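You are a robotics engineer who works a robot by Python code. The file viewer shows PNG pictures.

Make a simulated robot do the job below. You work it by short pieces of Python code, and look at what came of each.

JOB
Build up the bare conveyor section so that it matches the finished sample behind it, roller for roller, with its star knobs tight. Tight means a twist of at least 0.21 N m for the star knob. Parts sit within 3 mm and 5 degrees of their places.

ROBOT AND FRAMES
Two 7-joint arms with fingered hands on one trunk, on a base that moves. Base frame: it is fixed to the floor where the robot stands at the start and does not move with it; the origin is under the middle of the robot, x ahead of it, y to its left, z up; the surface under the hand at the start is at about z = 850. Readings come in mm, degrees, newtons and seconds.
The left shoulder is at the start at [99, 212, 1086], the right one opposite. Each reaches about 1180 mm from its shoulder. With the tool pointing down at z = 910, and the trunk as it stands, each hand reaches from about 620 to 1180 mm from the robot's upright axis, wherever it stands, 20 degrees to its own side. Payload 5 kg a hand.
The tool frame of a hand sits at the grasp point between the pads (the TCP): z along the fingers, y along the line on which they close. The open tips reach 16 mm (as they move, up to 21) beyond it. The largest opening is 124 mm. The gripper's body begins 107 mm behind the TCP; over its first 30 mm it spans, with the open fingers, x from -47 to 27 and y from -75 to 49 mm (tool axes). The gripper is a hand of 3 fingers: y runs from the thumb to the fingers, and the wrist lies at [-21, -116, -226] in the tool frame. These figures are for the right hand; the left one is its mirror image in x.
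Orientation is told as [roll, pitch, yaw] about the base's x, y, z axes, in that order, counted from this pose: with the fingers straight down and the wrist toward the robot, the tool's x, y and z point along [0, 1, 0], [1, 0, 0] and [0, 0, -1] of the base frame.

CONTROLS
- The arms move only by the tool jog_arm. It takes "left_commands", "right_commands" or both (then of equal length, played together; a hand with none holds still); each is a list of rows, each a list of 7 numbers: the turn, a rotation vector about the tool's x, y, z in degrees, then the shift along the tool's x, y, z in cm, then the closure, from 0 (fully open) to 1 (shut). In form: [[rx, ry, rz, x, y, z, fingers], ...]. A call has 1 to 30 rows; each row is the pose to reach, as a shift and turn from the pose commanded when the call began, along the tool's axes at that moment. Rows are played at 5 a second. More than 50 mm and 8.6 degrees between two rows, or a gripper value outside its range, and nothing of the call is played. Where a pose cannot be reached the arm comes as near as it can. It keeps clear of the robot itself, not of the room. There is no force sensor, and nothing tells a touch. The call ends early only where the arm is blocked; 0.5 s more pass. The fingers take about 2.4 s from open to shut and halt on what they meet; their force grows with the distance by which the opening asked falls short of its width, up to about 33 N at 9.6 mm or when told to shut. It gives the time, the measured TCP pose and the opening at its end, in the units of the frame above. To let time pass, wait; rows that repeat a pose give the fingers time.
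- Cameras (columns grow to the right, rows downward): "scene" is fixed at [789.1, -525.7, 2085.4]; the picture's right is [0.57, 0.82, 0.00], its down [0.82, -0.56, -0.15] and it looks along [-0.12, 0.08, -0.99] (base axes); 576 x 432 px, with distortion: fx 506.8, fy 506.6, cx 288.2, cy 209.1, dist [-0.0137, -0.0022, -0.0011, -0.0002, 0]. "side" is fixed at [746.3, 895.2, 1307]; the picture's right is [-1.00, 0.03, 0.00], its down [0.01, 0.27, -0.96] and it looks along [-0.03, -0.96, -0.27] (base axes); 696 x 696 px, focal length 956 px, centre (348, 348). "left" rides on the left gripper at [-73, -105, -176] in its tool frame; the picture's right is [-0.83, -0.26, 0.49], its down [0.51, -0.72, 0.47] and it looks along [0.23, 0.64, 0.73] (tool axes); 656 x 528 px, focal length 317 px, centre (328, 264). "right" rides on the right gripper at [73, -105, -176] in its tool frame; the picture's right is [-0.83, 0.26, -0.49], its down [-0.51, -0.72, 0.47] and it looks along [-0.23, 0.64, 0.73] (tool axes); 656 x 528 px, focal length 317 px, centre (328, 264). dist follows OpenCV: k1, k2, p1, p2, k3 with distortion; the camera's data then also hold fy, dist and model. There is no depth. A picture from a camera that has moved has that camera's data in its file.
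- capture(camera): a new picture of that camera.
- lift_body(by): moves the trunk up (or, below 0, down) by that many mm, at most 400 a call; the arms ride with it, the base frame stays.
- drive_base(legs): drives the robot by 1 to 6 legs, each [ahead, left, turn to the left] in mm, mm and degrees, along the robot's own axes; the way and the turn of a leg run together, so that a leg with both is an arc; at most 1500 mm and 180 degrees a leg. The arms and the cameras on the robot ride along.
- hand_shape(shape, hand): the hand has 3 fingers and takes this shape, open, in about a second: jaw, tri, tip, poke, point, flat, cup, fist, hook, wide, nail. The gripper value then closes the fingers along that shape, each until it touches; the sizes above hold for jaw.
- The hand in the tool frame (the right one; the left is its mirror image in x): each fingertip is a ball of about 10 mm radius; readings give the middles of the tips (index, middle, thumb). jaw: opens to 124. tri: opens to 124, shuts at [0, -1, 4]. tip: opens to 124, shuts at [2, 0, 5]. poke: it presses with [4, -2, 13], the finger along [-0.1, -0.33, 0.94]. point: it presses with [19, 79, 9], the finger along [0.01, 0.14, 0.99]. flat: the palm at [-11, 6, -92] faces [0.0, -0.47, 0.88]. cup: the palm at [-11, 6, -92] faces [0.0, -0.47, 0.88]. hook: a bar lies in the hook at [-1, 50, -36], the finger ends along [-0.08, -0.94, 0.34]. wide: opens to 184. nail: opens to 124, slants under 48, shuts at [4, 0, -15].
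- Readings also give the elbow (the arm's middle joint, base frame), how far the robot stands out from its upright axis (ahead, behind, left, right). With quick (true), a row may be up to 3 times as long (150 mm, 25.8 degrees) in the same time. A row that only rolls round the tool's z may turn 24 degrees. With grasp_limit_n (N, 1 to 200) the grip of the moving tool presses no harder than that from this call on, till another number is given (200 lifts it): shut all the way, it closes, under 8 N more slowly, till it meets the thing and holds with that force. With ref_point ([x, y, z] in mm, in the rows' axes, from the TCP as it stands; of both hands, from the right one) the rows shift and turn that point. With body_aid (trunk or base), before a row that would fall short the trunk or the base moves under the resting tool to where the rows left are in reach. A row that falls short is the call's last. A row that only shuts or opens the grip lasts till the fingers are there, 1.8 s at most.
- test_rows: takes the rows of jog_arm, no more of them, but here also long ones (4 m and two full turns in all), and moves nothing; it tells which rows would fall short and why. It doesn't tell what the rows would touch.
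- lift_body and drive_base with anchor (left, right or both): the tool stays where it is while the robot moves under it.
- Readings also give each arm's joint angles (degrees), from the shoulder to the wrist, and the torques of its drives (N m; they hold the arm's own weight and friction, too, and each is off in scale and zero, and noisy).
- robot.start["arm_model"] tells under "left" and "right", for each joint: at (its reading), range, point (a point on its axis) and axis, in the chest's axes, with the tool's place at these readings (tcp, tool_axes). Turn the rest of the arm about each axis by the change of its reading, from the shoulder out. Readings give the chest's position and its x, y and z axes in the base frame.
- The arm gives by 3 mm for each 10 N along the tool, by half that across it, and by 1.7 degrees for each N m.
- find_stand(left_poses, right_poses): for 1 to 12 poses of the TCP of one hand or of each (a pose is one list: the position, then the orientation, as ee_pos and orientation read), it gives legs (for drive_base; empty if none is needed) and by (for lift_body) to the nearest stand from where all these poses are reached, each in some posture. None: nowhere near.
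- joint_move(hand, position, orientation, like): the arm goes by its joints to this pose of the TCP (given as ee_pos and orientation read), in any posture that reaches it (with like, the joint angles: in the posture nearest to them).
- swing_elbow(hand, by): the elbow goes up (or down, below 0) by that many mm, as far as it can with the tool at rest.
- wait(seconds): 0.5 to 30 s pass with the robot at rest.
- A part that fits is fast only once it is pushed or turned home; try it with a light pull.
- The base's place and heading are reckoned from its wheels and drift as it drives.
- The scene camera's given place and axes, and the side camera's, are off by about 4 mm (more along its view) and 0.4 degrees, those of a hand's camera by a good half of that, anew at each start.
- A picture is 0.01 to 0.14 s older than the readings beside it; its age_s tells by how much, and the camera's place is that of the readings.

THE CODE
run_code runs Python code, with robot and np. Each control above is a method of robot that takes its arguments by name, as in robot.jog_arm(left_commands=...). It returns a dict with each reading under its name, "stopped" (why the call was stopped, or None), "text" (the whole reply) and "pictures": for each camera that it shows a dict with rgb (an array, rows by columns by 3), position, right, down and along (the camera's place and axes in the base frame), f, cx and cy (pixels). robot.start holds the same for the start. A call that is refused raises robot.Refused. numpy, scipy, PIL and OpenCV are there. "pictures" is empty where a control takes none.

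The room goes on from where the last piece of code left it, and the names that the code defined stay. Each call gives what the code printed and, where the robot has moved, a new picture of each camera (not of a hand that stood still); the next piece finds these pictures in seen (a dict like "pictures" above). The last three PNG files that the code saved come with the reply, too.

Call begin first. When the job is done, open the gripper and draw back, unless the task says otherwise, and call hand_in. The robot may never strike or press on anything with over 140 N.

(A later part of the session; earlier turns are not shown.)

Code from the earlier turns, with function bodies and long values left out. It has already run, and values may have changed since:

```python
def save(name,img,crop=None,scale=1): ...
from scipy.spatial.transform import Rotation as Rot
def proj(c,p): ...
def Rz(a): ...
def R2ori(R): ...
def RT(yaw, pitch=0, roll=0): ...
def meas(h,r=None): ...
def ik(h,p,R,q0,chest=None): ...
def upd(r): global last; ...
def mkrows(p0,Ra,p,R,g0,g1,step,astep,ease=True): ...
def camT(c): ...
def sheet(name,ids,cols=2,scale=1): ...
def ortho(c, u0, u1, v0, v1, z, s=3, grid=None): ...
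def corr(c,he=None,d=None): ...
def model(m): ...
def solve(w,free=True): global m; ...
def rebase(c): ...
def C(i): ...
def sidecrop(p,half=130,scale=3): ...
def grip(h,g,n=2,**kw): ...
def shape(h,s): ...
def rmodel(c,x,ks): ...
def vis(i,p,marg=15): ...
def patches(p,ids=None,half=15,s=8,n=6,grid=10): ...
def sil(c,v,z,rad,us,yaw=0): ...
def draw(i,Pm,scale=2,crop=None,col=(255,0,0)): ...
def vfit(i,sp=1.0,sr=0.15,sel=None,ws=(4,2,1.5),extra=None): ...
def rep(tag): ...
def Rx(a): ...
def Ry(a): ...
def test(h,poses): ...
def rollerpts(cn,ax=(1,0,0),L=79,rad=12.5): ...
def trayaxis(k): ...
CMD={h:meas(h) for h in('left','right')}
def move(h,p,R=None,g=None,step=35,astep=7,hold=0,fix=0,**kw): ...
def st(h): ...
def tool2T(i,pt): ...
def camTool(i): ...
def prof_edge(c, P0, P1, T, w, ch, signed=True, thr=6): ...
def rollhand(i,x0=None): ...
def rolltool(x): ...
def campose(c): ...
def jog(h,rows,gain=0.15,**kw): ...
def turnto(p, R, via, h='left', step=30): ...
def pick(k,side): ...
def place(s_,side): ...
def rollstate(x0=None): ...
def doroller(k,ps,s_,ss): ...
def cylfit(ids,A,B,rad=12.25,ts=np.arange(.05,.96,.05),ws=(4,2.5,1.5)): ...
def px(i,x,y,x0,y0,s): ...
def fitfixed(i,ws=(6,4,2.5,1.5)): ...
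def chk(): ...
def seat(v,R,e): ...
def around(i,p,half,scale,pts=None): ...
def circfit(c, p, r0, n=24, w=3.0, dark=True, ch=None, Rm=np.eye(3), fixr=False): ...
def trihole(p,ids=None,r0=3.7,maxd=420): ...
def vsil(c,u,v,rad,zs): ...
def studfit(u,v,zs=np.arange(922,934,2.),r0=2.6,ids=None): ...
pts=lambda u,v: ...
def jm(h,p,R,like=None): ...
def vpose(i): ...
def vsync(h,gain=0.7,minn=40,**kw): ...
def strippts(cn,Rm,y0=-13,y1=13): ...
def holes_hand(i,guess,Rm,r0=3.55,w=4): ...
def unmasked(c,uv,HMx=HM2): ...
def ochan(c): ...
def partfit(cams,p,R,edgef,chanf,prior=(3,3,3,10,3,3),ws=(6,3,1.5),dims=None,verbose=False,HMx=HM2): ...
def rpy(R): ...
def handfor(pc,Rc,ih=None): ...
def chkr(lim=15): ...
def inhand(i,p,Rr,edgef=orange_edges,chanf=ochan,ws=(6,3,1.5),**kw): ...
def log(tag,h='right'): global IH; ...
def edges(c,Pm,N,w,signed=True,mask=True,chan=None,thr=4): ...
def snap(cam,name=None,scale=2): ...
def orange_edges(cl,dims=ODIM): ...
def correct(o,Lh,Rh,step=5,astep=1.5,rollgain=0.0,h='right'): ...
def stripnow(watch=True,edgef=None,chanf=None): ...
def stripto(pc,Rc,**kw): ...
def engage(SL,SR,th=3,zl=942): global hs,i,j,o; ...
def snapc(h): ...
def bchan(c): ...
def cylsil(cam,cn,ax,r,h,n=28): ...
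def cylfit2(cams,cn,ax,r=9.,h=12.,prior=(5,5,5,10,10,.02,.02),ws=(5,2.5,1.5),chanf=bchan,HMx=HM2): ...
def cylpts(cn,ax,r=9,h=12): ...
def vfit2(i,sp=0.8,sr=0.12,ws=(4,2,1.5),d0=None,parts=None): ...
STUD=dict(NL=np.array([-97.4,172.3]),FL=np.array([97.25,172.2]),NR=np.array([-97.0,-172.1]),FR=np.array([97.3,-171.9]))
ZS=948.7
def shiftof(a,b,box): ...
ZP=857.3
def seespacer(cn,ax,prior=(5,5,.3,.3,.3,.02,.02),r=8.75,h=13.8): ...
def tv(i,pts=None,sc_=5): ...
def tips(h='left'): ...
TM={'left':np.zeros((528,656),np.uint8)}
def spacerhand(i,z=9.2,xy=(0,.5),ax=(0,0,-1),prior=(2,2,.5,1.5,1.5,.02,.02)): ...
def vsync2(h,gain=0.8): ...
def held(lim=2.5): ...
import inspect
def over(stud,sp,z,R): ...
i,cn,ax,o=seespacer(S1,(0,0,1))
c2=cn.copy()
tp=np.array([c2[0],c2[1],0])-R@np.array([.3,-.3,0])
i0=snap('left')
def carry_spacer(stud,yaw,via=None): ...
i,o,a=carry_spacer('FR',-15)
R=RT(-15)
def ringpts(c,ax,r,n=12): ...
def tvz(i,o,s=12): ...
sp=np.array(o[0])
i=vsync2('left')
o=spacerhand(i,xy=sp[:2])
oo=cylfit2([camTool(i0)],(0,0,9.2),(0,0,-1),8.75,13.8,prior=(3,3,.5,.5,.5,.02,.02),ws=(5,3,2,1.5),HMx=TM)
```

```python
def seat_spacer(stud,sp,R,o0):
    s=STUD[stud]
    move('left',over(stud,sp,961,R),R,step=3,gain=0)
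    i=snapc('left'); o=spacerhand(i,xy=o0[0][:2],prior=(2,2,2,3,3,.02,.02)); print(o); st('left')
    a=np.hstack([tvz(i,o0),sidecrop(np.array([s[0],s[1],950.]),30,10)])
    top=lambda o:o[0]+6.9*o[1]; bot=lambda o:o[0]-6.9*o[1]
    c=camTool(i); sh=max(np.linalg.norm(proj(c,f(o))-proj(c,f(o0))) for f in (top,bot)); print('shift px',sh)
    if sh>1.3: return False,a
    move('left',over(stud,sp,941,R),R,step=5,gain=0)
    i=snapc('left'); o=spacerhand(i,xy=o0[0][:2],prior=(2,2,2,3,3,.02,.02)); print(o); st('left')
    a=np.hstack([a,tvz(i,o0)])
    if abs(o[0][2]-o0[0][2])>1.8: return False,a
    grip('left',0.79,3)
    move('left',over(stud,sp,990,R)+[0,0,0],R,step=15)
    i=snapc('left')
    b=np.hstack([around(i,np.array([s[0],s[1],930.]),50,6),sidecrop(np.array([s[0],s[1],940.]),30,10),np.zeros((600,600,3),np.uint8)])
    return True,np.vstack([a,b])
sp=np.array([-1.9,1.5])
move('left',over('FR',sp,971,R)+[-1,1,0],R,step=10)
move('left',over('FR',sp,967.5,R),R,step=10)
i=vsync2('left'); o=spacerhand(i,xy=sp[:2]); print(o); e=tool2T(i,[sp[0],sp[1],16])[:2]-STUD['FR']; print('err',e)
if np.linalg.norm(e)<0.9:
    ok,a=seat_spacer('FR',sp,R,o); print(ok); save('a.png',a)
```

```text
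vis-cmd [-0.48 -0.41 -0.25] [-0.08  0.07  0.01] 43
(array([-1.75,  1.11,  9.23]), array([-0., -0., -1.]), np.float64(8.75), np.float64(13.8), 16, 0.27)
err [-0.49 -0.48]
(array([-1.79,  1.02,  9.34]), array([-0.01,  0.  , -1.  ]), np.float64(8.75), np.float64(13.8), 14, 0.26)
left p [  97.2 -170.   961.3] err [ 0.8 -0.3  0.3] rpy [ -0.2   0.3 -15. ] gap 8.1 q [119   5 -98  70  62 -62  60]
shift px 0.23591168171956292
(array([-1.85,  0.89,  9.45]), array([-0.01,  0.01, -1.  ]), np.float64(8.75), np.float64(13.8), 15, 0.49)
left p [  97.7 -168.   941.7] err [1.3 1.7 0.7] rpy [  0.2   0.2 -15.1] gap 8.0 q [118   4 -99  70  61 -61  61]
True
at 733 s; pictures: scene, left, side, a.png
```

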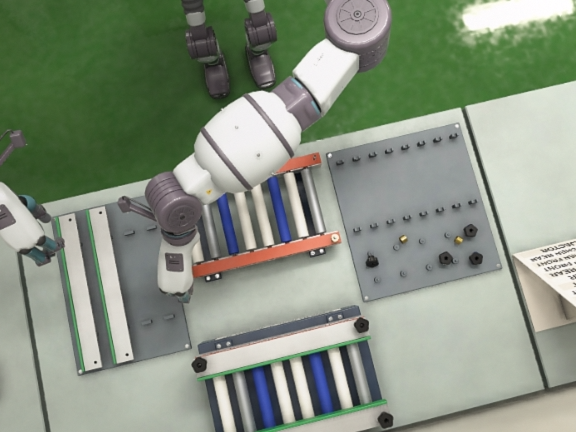

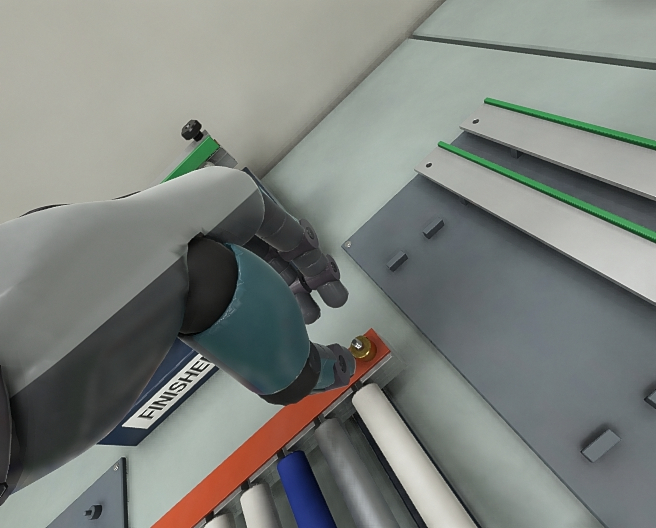

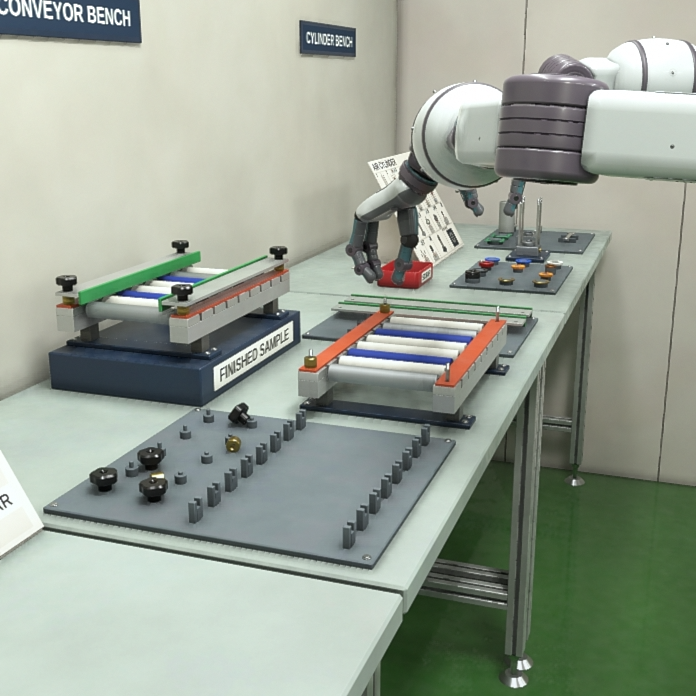

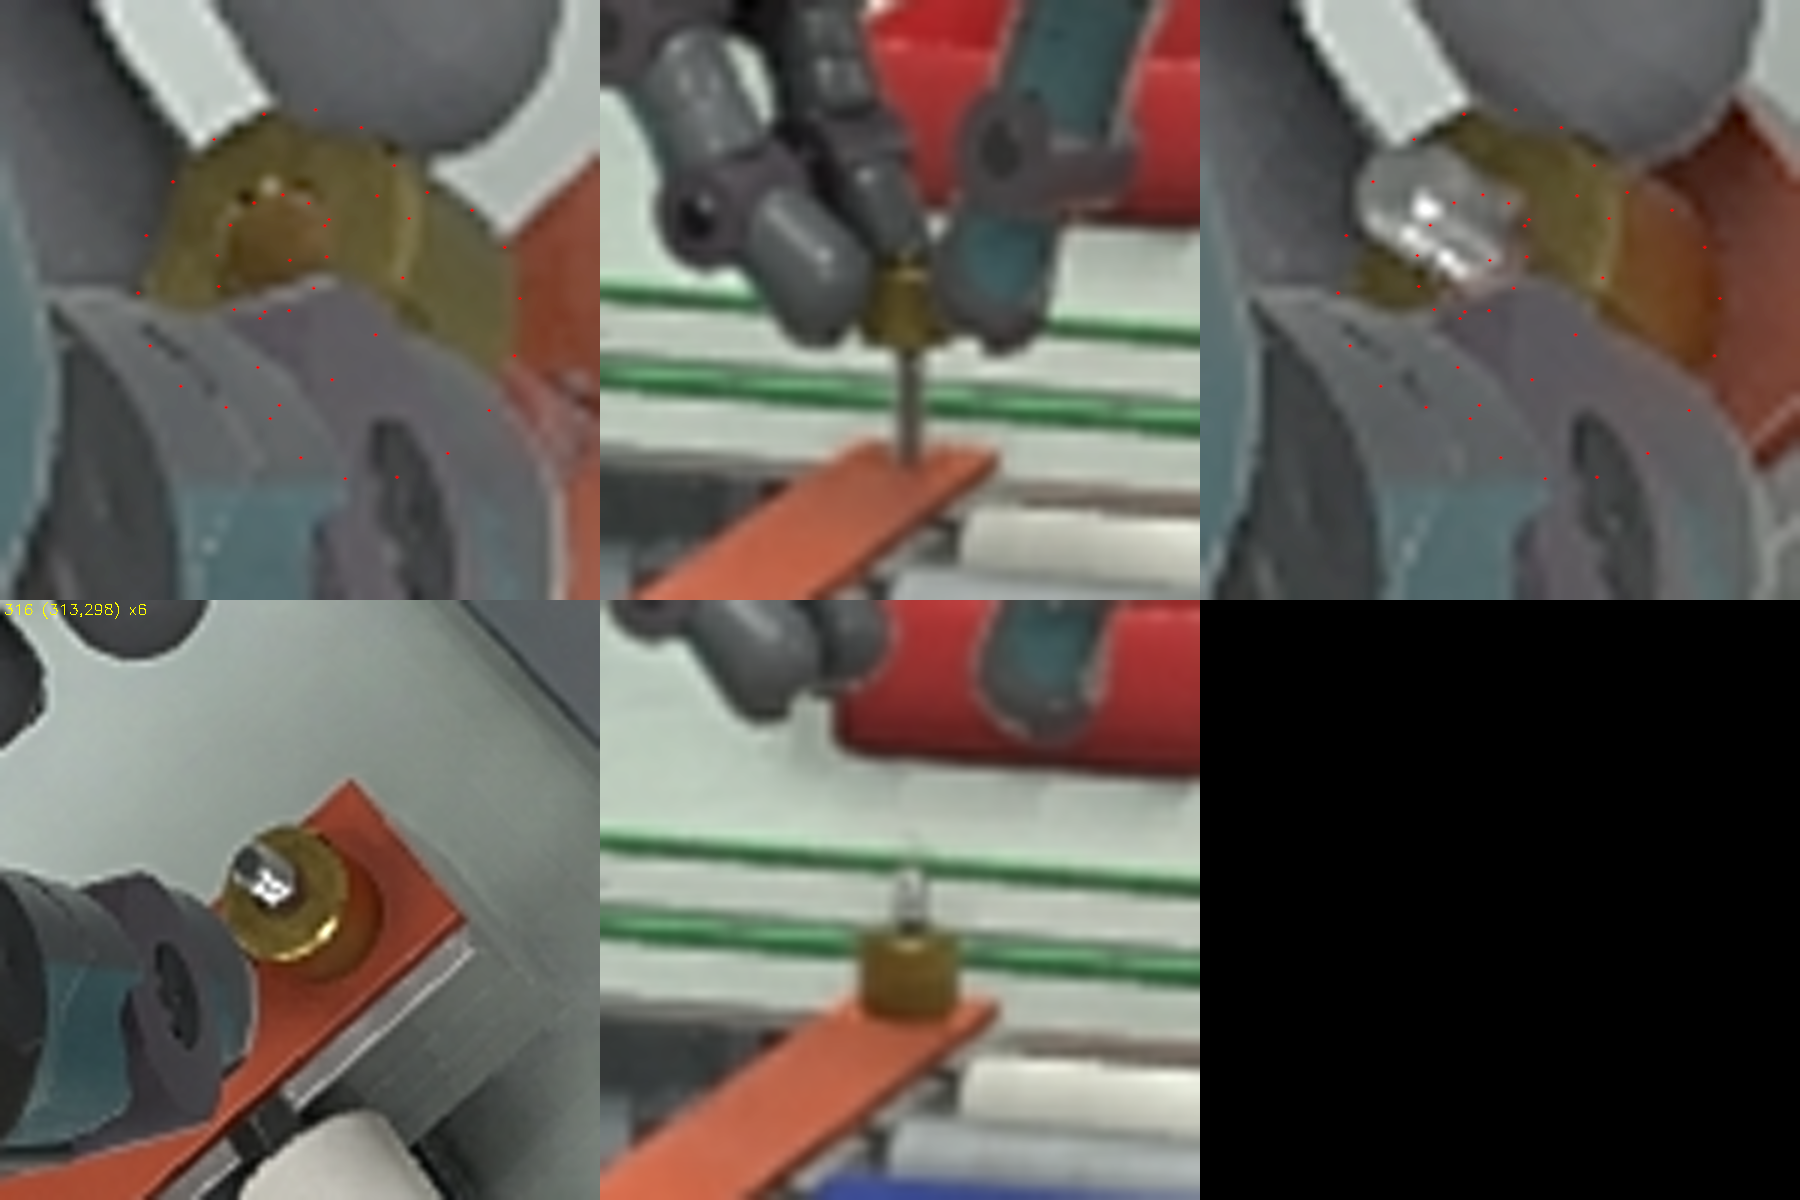

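```python
R=RT(10)
move('left',[97,-150,1010],RT(-15),step=30)
move('left',[110,340,1000],R,step=40)
shape('left','tip'); print(tips())
grip('left',0.75,3); print(tips())
S3=np.array([136.9,340.6,866.05]); A3=np.array([-.27,.96,0])
R=RT(15)
move('left',S3+R@[22,0,0]+[0,0,52],R,step=25)
i,cn,ax,o=seespacer(S3,A3,prior=(5,5,.3,10,.3,.02,.02)); print(cn,ax,o)
save('a.png',np.hstack([around(i,cn,75,4,cylpts(cn,ax,8.75,13.8)),ortho(C(i),75,195,280,400,ZP+8,5,grid=10)]))
save('b.png',sidecrop(CMD['left'][0]+[0,0,30],100,4))
```

```text
(109.7, [[-1.8, 71.2, 2.4], [13.2, -3.9, -54.1], [-0.2, -70.7, 2.1]])
(32.1, [[-2.1, 25.7, 4.7], [12.8, -4.4, -57.0], [-0.1, -26.6, 3.8]])
[134.65 339.76 865.98] [-0.34  0.94  0.  ] (array([-22.39,  -2.61,  52.28]), array([ 1.  , -0.09, -0.  ]), np.float64(8.75), np.float64(13.8), 36, 0.49)
at 742 s; pictures: scene, left, side, a.png, b.png
```

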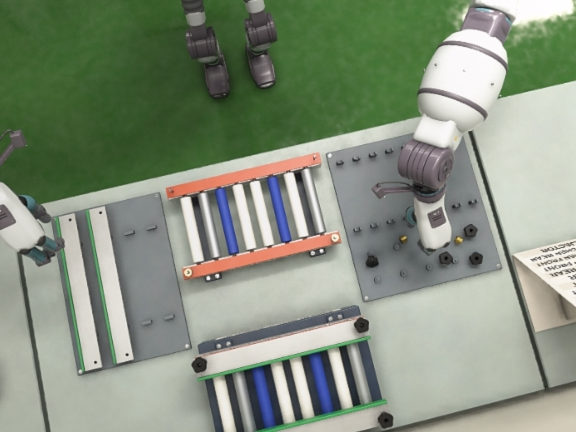

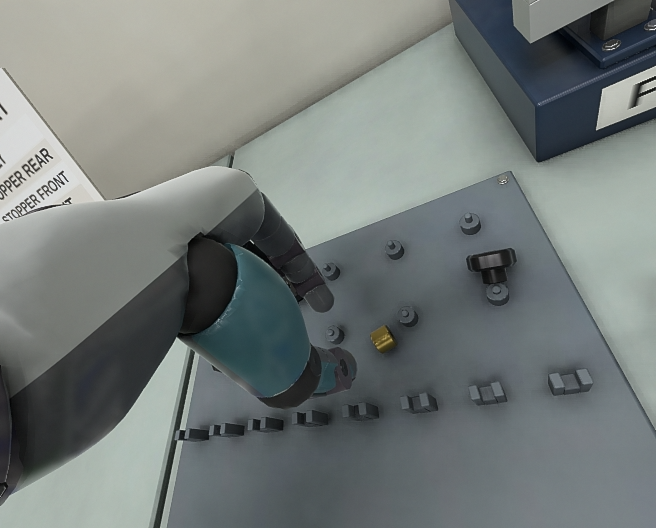

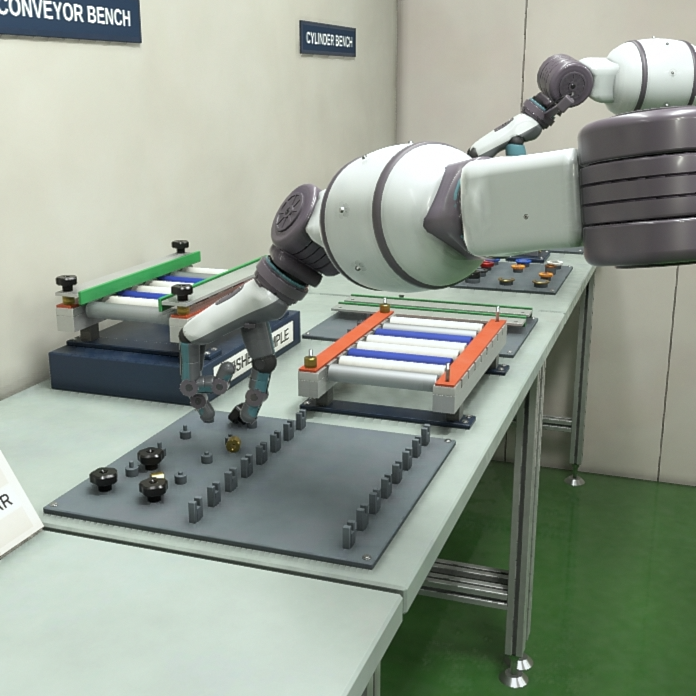

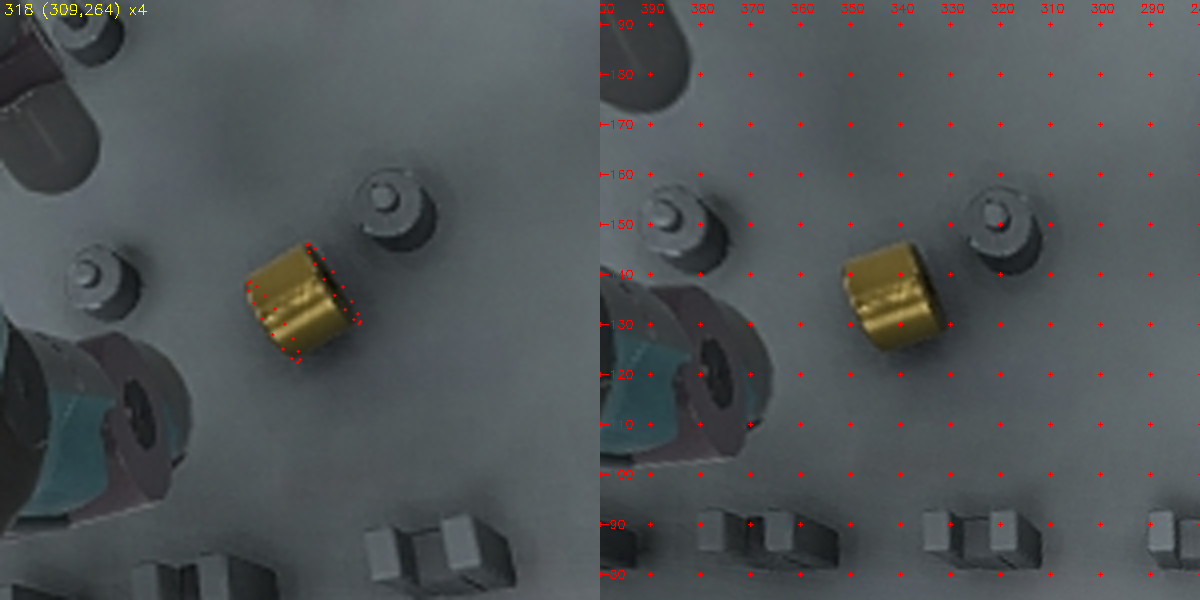

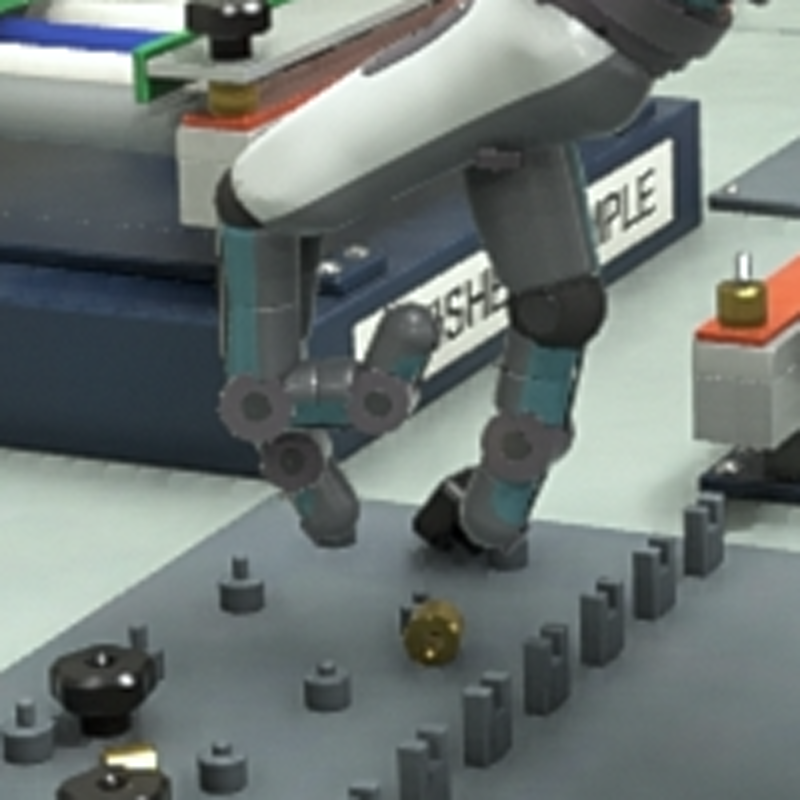

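```python
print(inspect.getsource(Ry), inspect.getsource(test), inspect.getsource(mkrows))
def Ryd(a): return Rot.from_euler('y',a,degrees=True).as_matrix()
def Rxd(a): return Rot.from_euler('x',a,degrees=True).as_matrix()
def Rzd(a): return Rot.from_euler('z',a,degrees=True).as_matrix()
yw=np.degrees(np.arctan2(-ax[0],ax[1])); print(yw)
Rp=RT(yw)@Ryd(-28); Rq=RT(0)@Ryd(47)
print(Rp[:,2],Rq[:,2])
print(test('left',[(np.array([135,340,910.]),Rp),(np.array([135,340,873.]),Rp),(np.array([135,340,930.]),Rp),(np.array([0,480,930.]),RT(0)),(np.array([0,480,900.]),Rq),(np.array([0,480,872.]),Rq)]))
```

```text
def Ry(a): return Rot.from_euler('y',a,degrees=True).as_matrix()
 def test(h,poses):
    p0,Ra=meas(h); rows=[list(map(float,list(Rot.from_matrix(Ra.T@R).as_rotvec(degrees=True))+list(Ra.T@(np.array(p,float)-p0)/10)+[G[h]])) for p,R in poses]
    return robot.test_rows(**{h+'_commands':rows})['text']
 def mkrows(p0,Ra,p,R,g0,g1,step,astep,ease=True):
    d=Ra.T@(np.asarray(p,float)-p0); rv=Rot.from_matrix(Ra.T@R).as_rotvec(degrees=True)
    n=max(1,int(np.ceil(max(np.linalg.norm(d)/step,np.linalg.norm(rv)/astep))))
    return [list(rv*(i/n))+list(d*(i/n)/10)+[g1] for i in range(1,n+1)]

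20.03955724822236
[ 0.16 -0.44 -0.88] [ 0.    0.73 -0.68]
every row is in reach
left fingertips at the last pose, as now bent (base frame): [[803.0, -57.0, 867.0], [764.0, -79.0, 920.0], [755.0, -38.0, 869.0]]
at 742 s; pictures: scene, side
```

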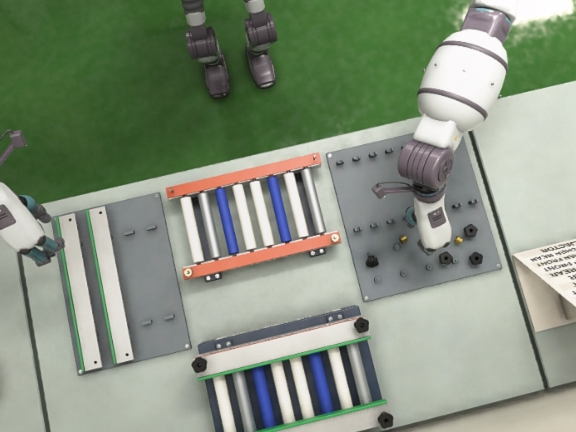

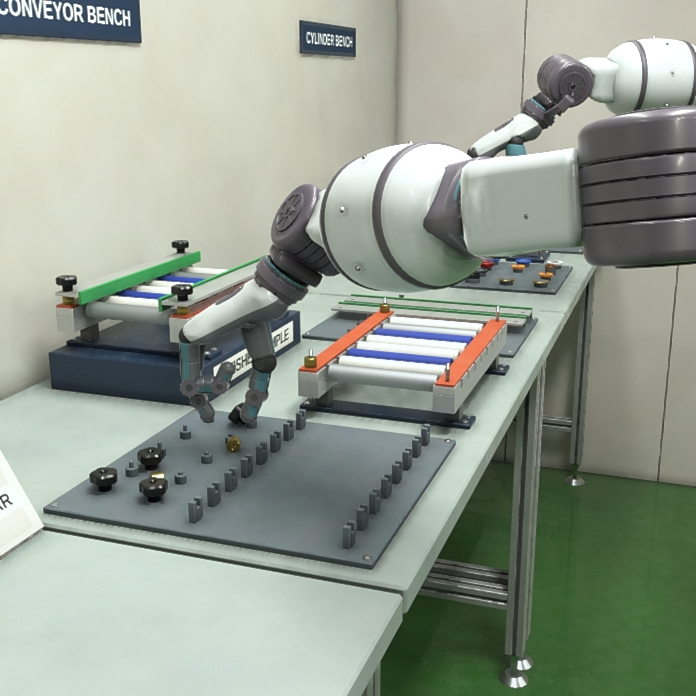

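```python
grip('left',0.79,2); print(tips())
c3=cn.copy(); a3=ax.copy()
move('left',c3+Rp@[16,0,0]+[0,0,50],Rp,step=15,astep=6)
i,cn,ax,o=seespacer(c3,a3,prior=(5,5,.3,10,.3,.02,.02)); print(cn,ax,o)
save('a.png',np.hstack([around(i,cn,50,6,cylpts(cn,ax,8.75,13.8)),sidecrop(cn+[0,0,30],75,4)])); st('left')
```

```text
(22.8, [[-1.8, 20.1, 6.0], [12.7, -4.5, -59.8], [0.3, -19.0, 3.2]])
[134.78 339.31 866.23] [-0.43  0.91  0.  ] (array([ 7.05, -0.18, 44.3 ]), array([ 0.88, -0.09, -0.47]), np.float64(8.75), np.float64(13.8), 7, 0.16)
left p [130.8 353.3 909.7] err [0.8 0.2 1. ] rpy [-28.1  -0.1  19.8] gap 25.6 q [111  55 -95  87  62 -38  76]
at 745 s; pictures: scene, left, side, a.png
```

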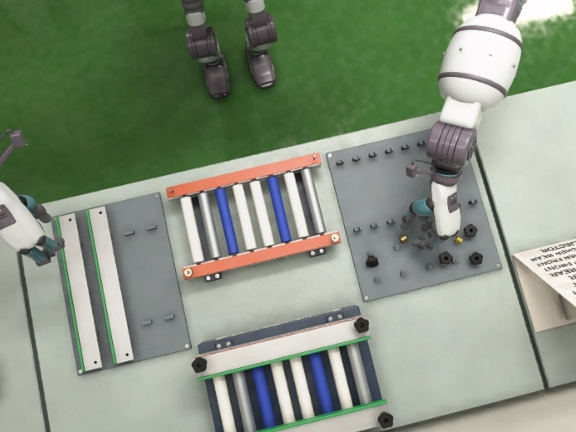

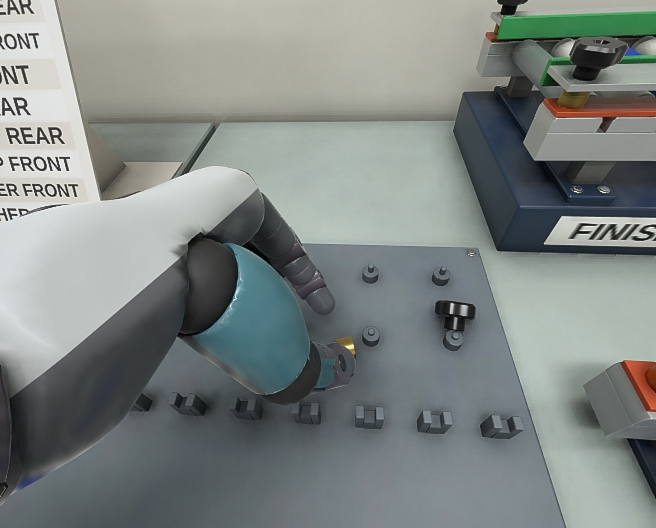

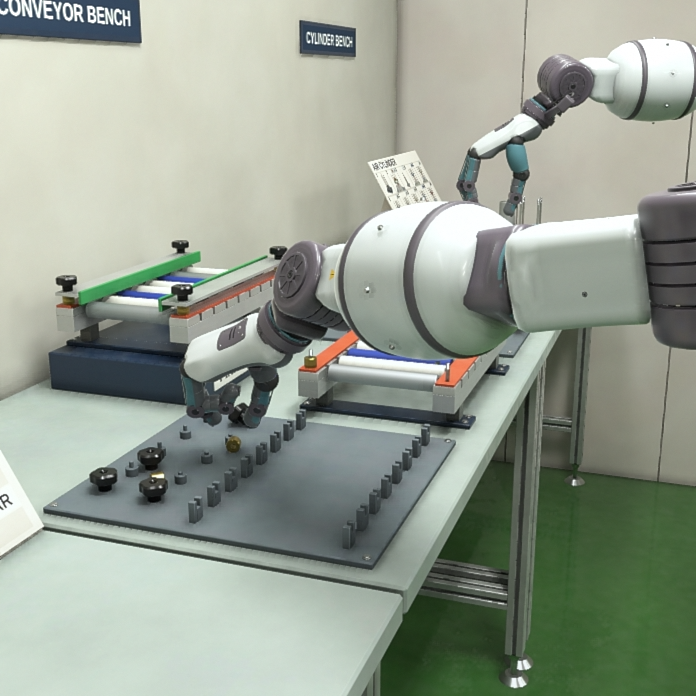

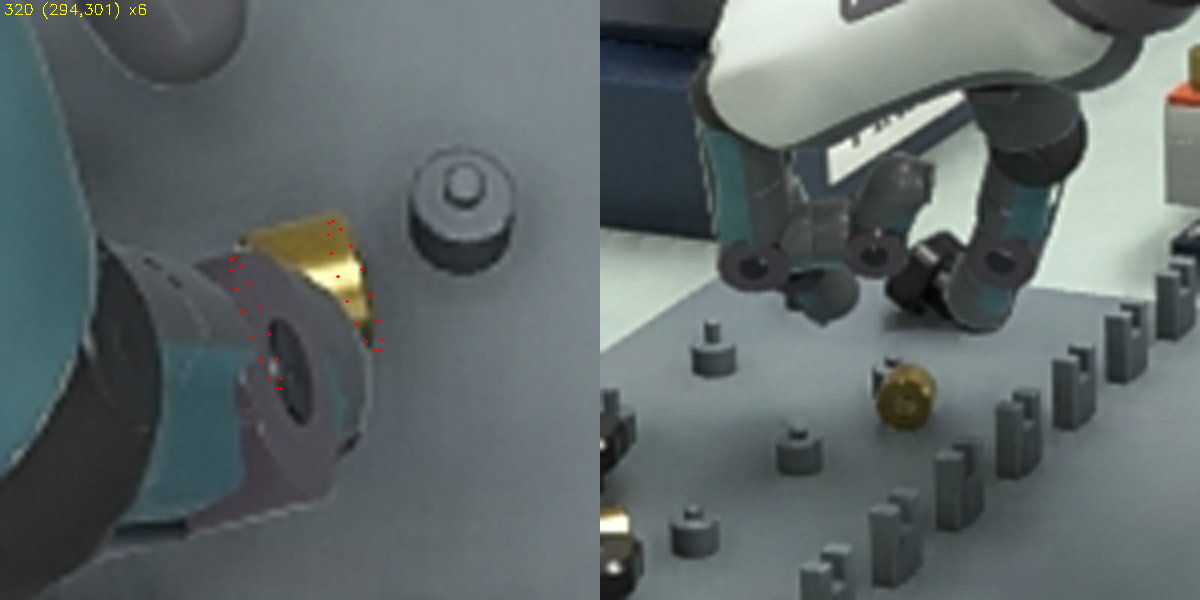

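```python
c3=np.array([135.2,339.6,866.05])
def pinchTCP(cn,ax,Rp,z,bias=1.0,tipc=(-.9,0,4.3)):
    p=np.array(cn,float)+bias*np.array(ax)-Rp@np.array(tipc); p[2]=z; return p
tp=pinchTCP(c3,a3,Rp,873.2); print(tp)
move('left',tp+[0,0,22],Rp,step=10)
move('left',tp+[0,0,5],Rp,step=6)
i,cn,ax,o=seespacer(c3,a3,prior=(3,3,.3,5,.3,.02,.02)); print(cn,ax,o)
save('a.png',np.hstack([around(i,cn,50,6,cylpts(c3,a3,8.75,13.8)),sidecrop(cn+[0,0,10],50,6)])); st('left'); print(tips())
```

```text
[133.89 343.18 873.2 ]
[135.5  339.48 866.17] [-0.33  0.94  0.  ] (array([ 2.11,  0.1 , 12.59]), array([ 0.88,  0.01, -0.47]), np.float64(8.75), np.float64(13.8), 3, 0.18)
left p [134.7 343.6 878.7] err [0.7 0.4 0.4] rpy [-28.1  -0.1  19.8] gap 25.6 q [109  54 -96  86  60 -36  78]
(25.6, [[-2.1, 23.2, 4.2], [13.1, -4.4, -56.4], [-0.1, -23.4, 3.9]])
at 747 s; pictures: scene, left, side, a.png
```

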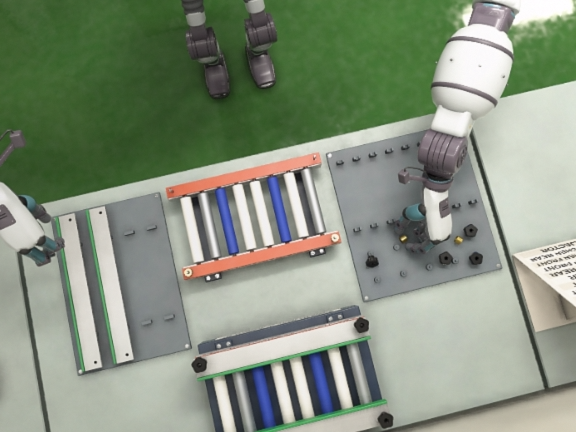

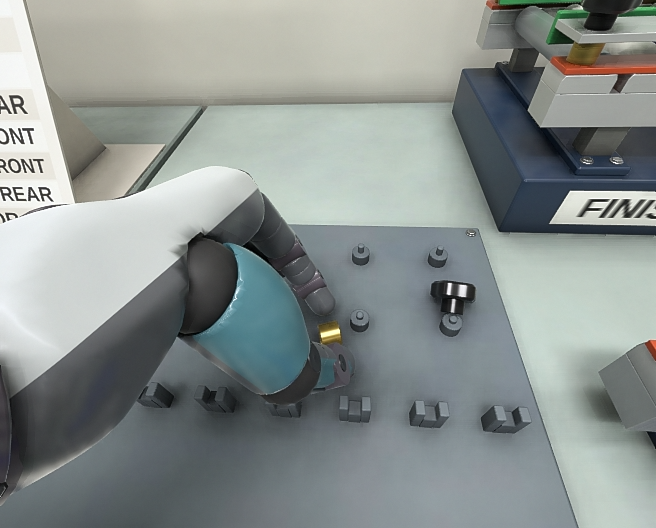

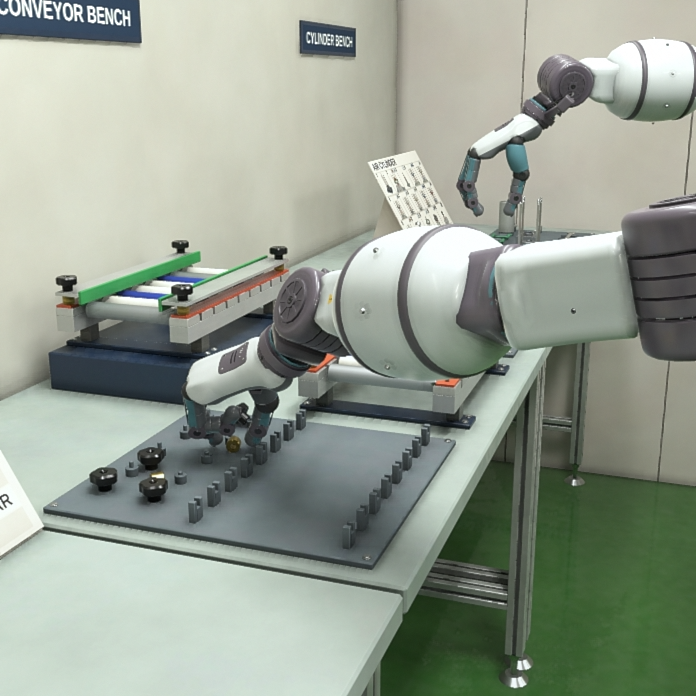

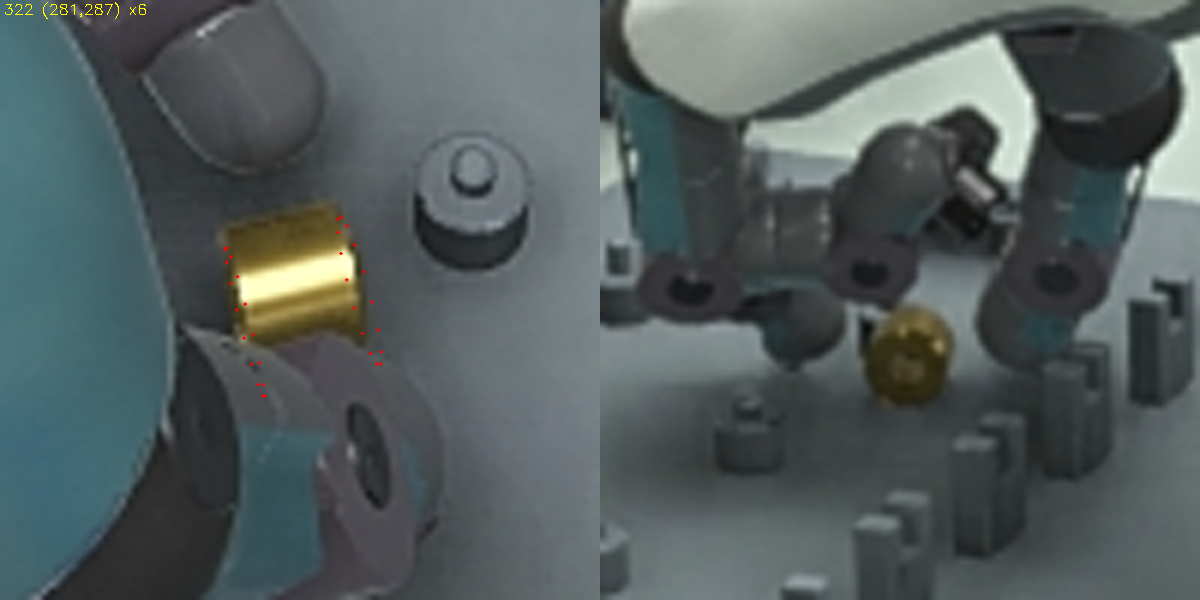

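```python
tp=tp+Rp@np.array([0,1.2,0])
move('left',tp,Rp,step=3,gain=0); st('left'); print(tips())
grip('left',1.0,4,grasp_limit_n=8); print(tips())
i1=snap('left')
move('left',tp+[0,0,6],Rp,step=3,gain=0); print(tips())
i2=snap('left')
save('a.png',np.hstack([tv(i1,None,6),tv(i2,None,6),sidecrop(c3+[0,0,10],50,6)]))
```

```text
left p [135.5 343.2 874.7] err [ 0.5 -0.4  1.5] rpy [-28.1   0.   19.8] gap 25.9 q [109  53 -96  85  60 -36  78]
(25.9, [[-2.1, 23.2, 4.2], [13.1, -4.4, -56.4], [-0.1, -23.4, 3.9]])
(13.0, [[-2.8, 14.4, 4.7], [12.9, -3.4, -68.0], [-0.8, -16.5, 2.9]])
(12.3, [[-3.0, 16.1, 5.0], [12.9, -3.4, -68.0], [0.0, -17.4, 3.4]])
at 751 s; pictures: scene, left, side, a.png
```

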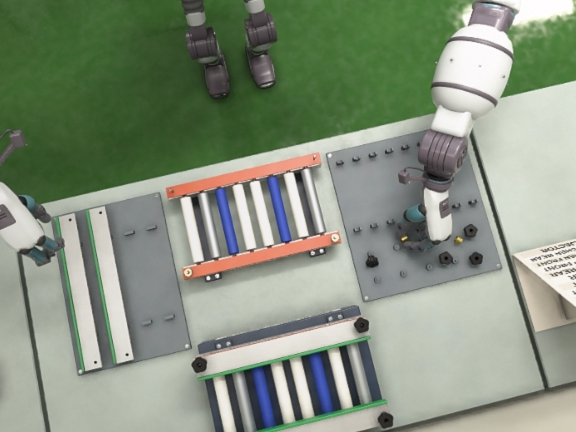

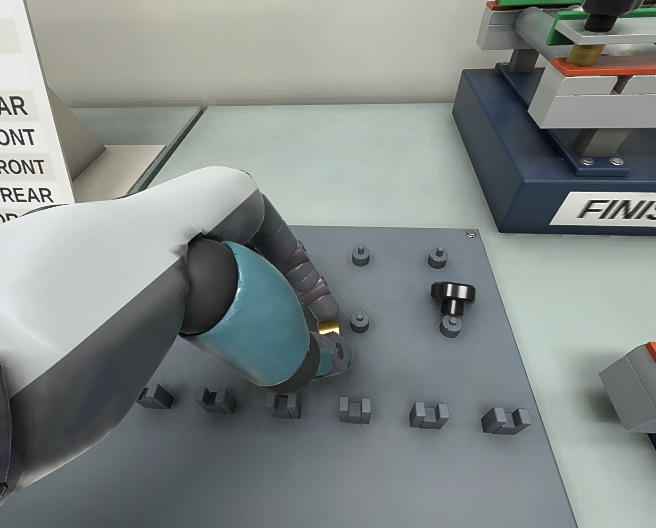

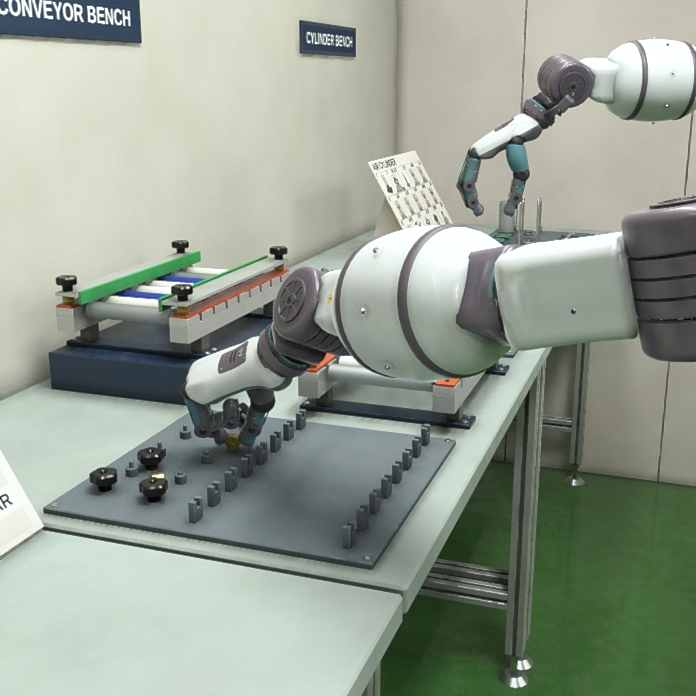

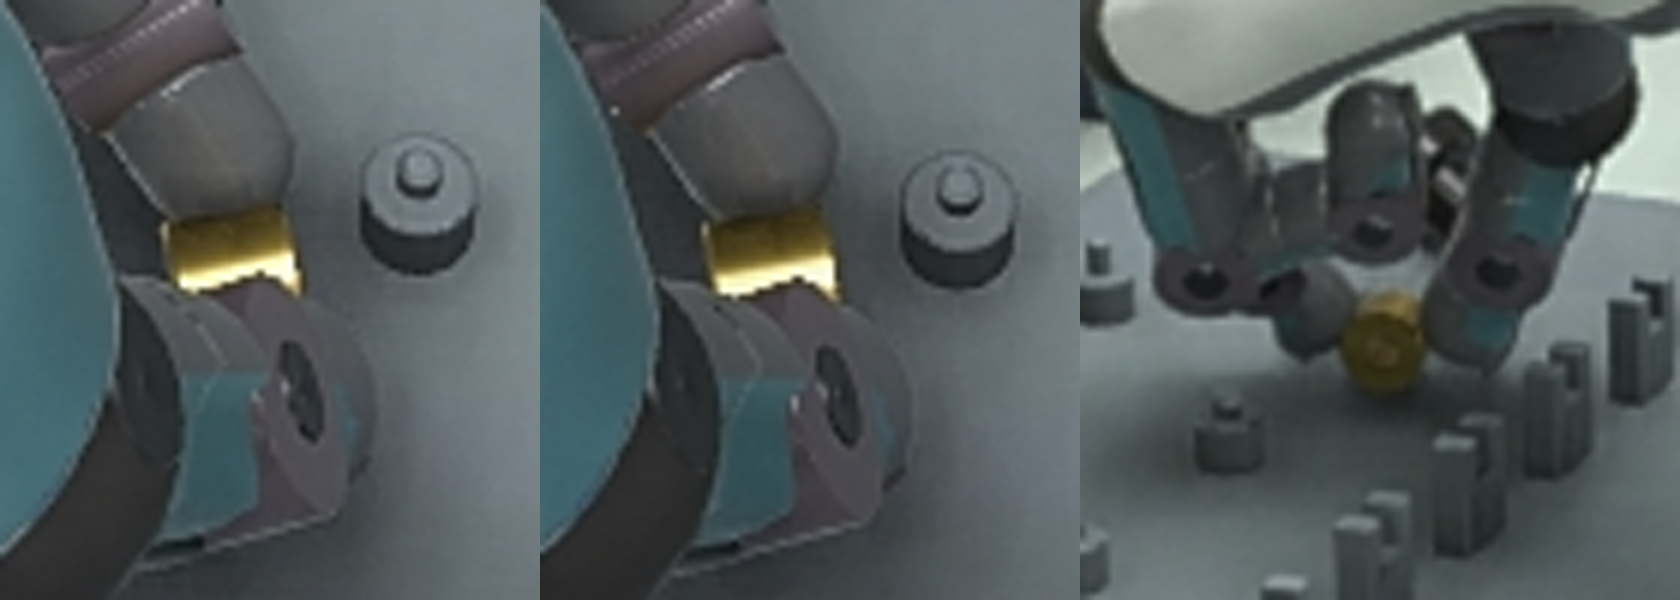

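```python
upd(robot.wait(seconds=1.5)); print(tips())
i3=snap('left')
if tips()[0]>11:
    move('left',tp+[0,0,30],Rp,step=6); print(tips())
    move('left',[40,400,903],Rp,step=14); print(tips())
    Rp0=RT(0)@Ry(-28)
    move('left',[0,470,885],Rp0,step=12,astep=3); print(tips())
i4=snap('left')
save('a.png',np.hstack([tv(i3,None,6),tv(i4,None,6),sidecrop(CMD['left'][0],50,6)]))
```

```text
(11.7, [[-2.5, 16.1, 4.4], [13.4, -3.6, -67.0], [0.0, -17.4, 3.4]])
(11.7, [[-2.5, 16.1, 4.4], [13.4, -3.6, -67.0], [0.0, -17.4, 3.4]])
(11.6, [[-2.5, 16.1, 4.4], [13.4, -3.6, -67.0], [0.0, -17.4, 3.4]])
(11.5, [[-2.5, 16.1, 4.4], [13.0, -4.6, -66.3], [-2.1, -16.2, 3.6]])
at 757 s; pictures: scene, left, side, a.png
```

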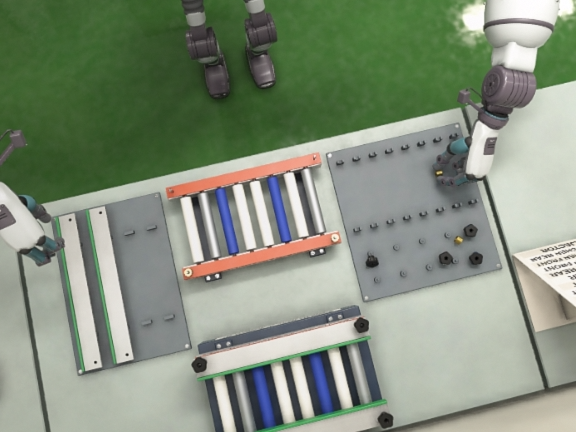

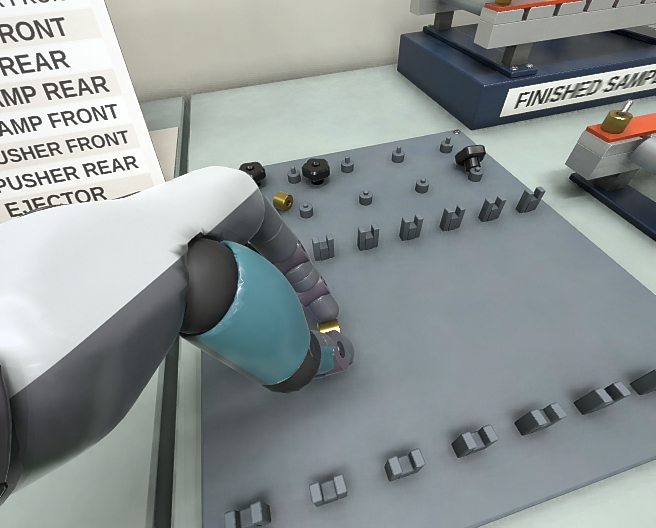

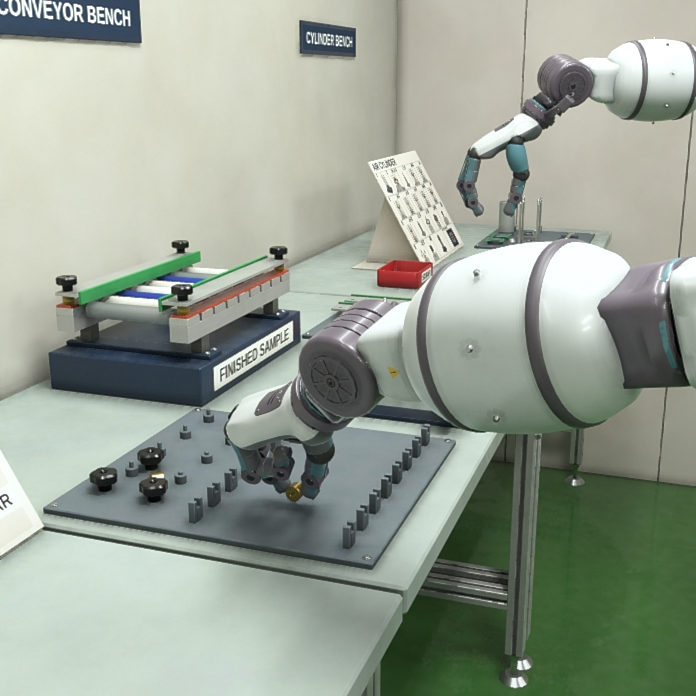

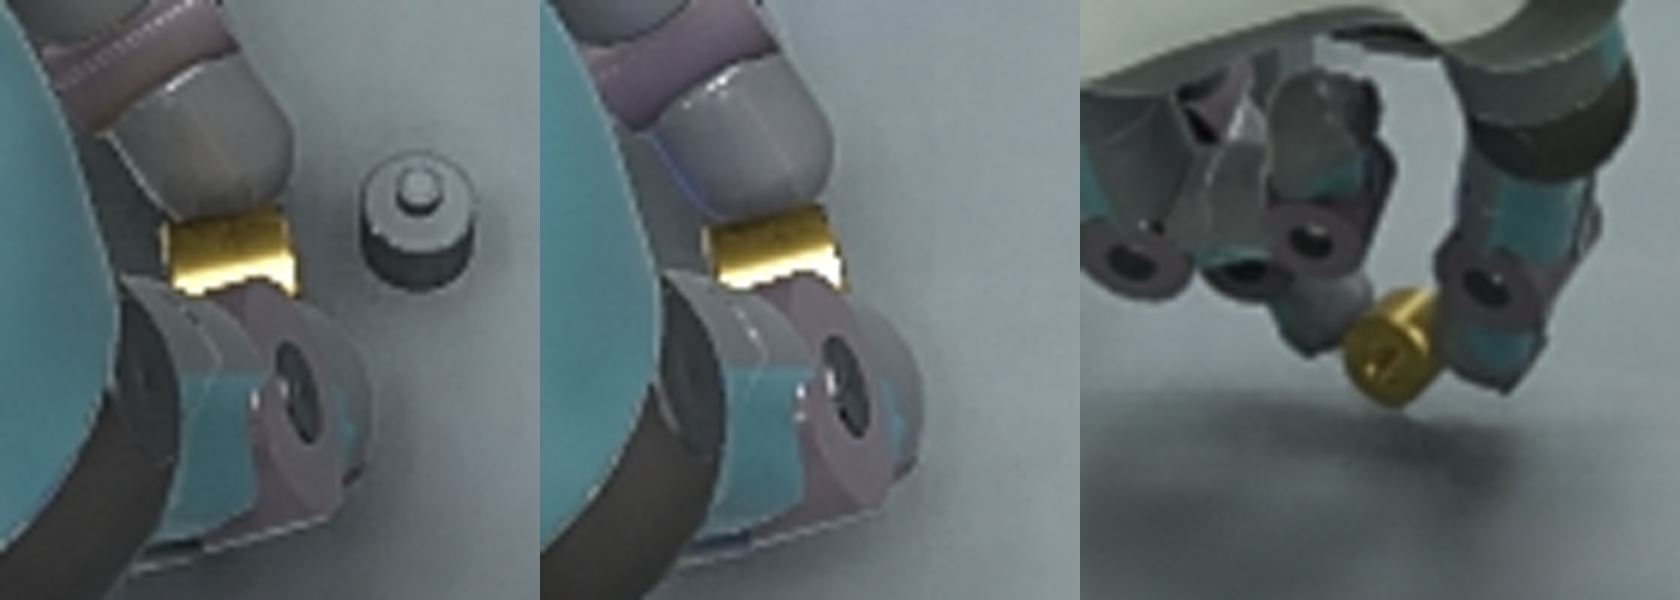

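```python
move('left',[0,470,882],RT(0)@Ry(10),astep=4); print(tips()); st('left')
move('left',[0,470,882],RT(0)@Ry(48),astep=4); print(tips()); st('left')
i4=snap('left')
save('a.png',np.hstack([tv(i4,None,6),sidecrop(CMD['left'][0],50,6)]))
```

```text
(10.8, [[-2.5, 17.0, 5.3], [13.0, -4.6, -66.3], [-0.3, -15.8, 3.8]])
left p [  1.1 469.8 881.7] err [ 1.  -0.2 -0.3] rpy [10.  -0.1  0.2] gap 10.8 q [ 118   66 -104  103   51  -56   50]
(10.8, [[-2.5, 17.0, 5.3], [13.0, -4.6, -66.3], [-0.3, -15.8, 3.8]])
left p [  1.7 469.6 881.8] err [ 1.5 -0.4 -0.2] rpy [48.1  0.1  0.1] gap 10.8 q [ 119   53 -113  105   27  -85   51]
at 762 s; pictures: scene, left, side, a.png
```

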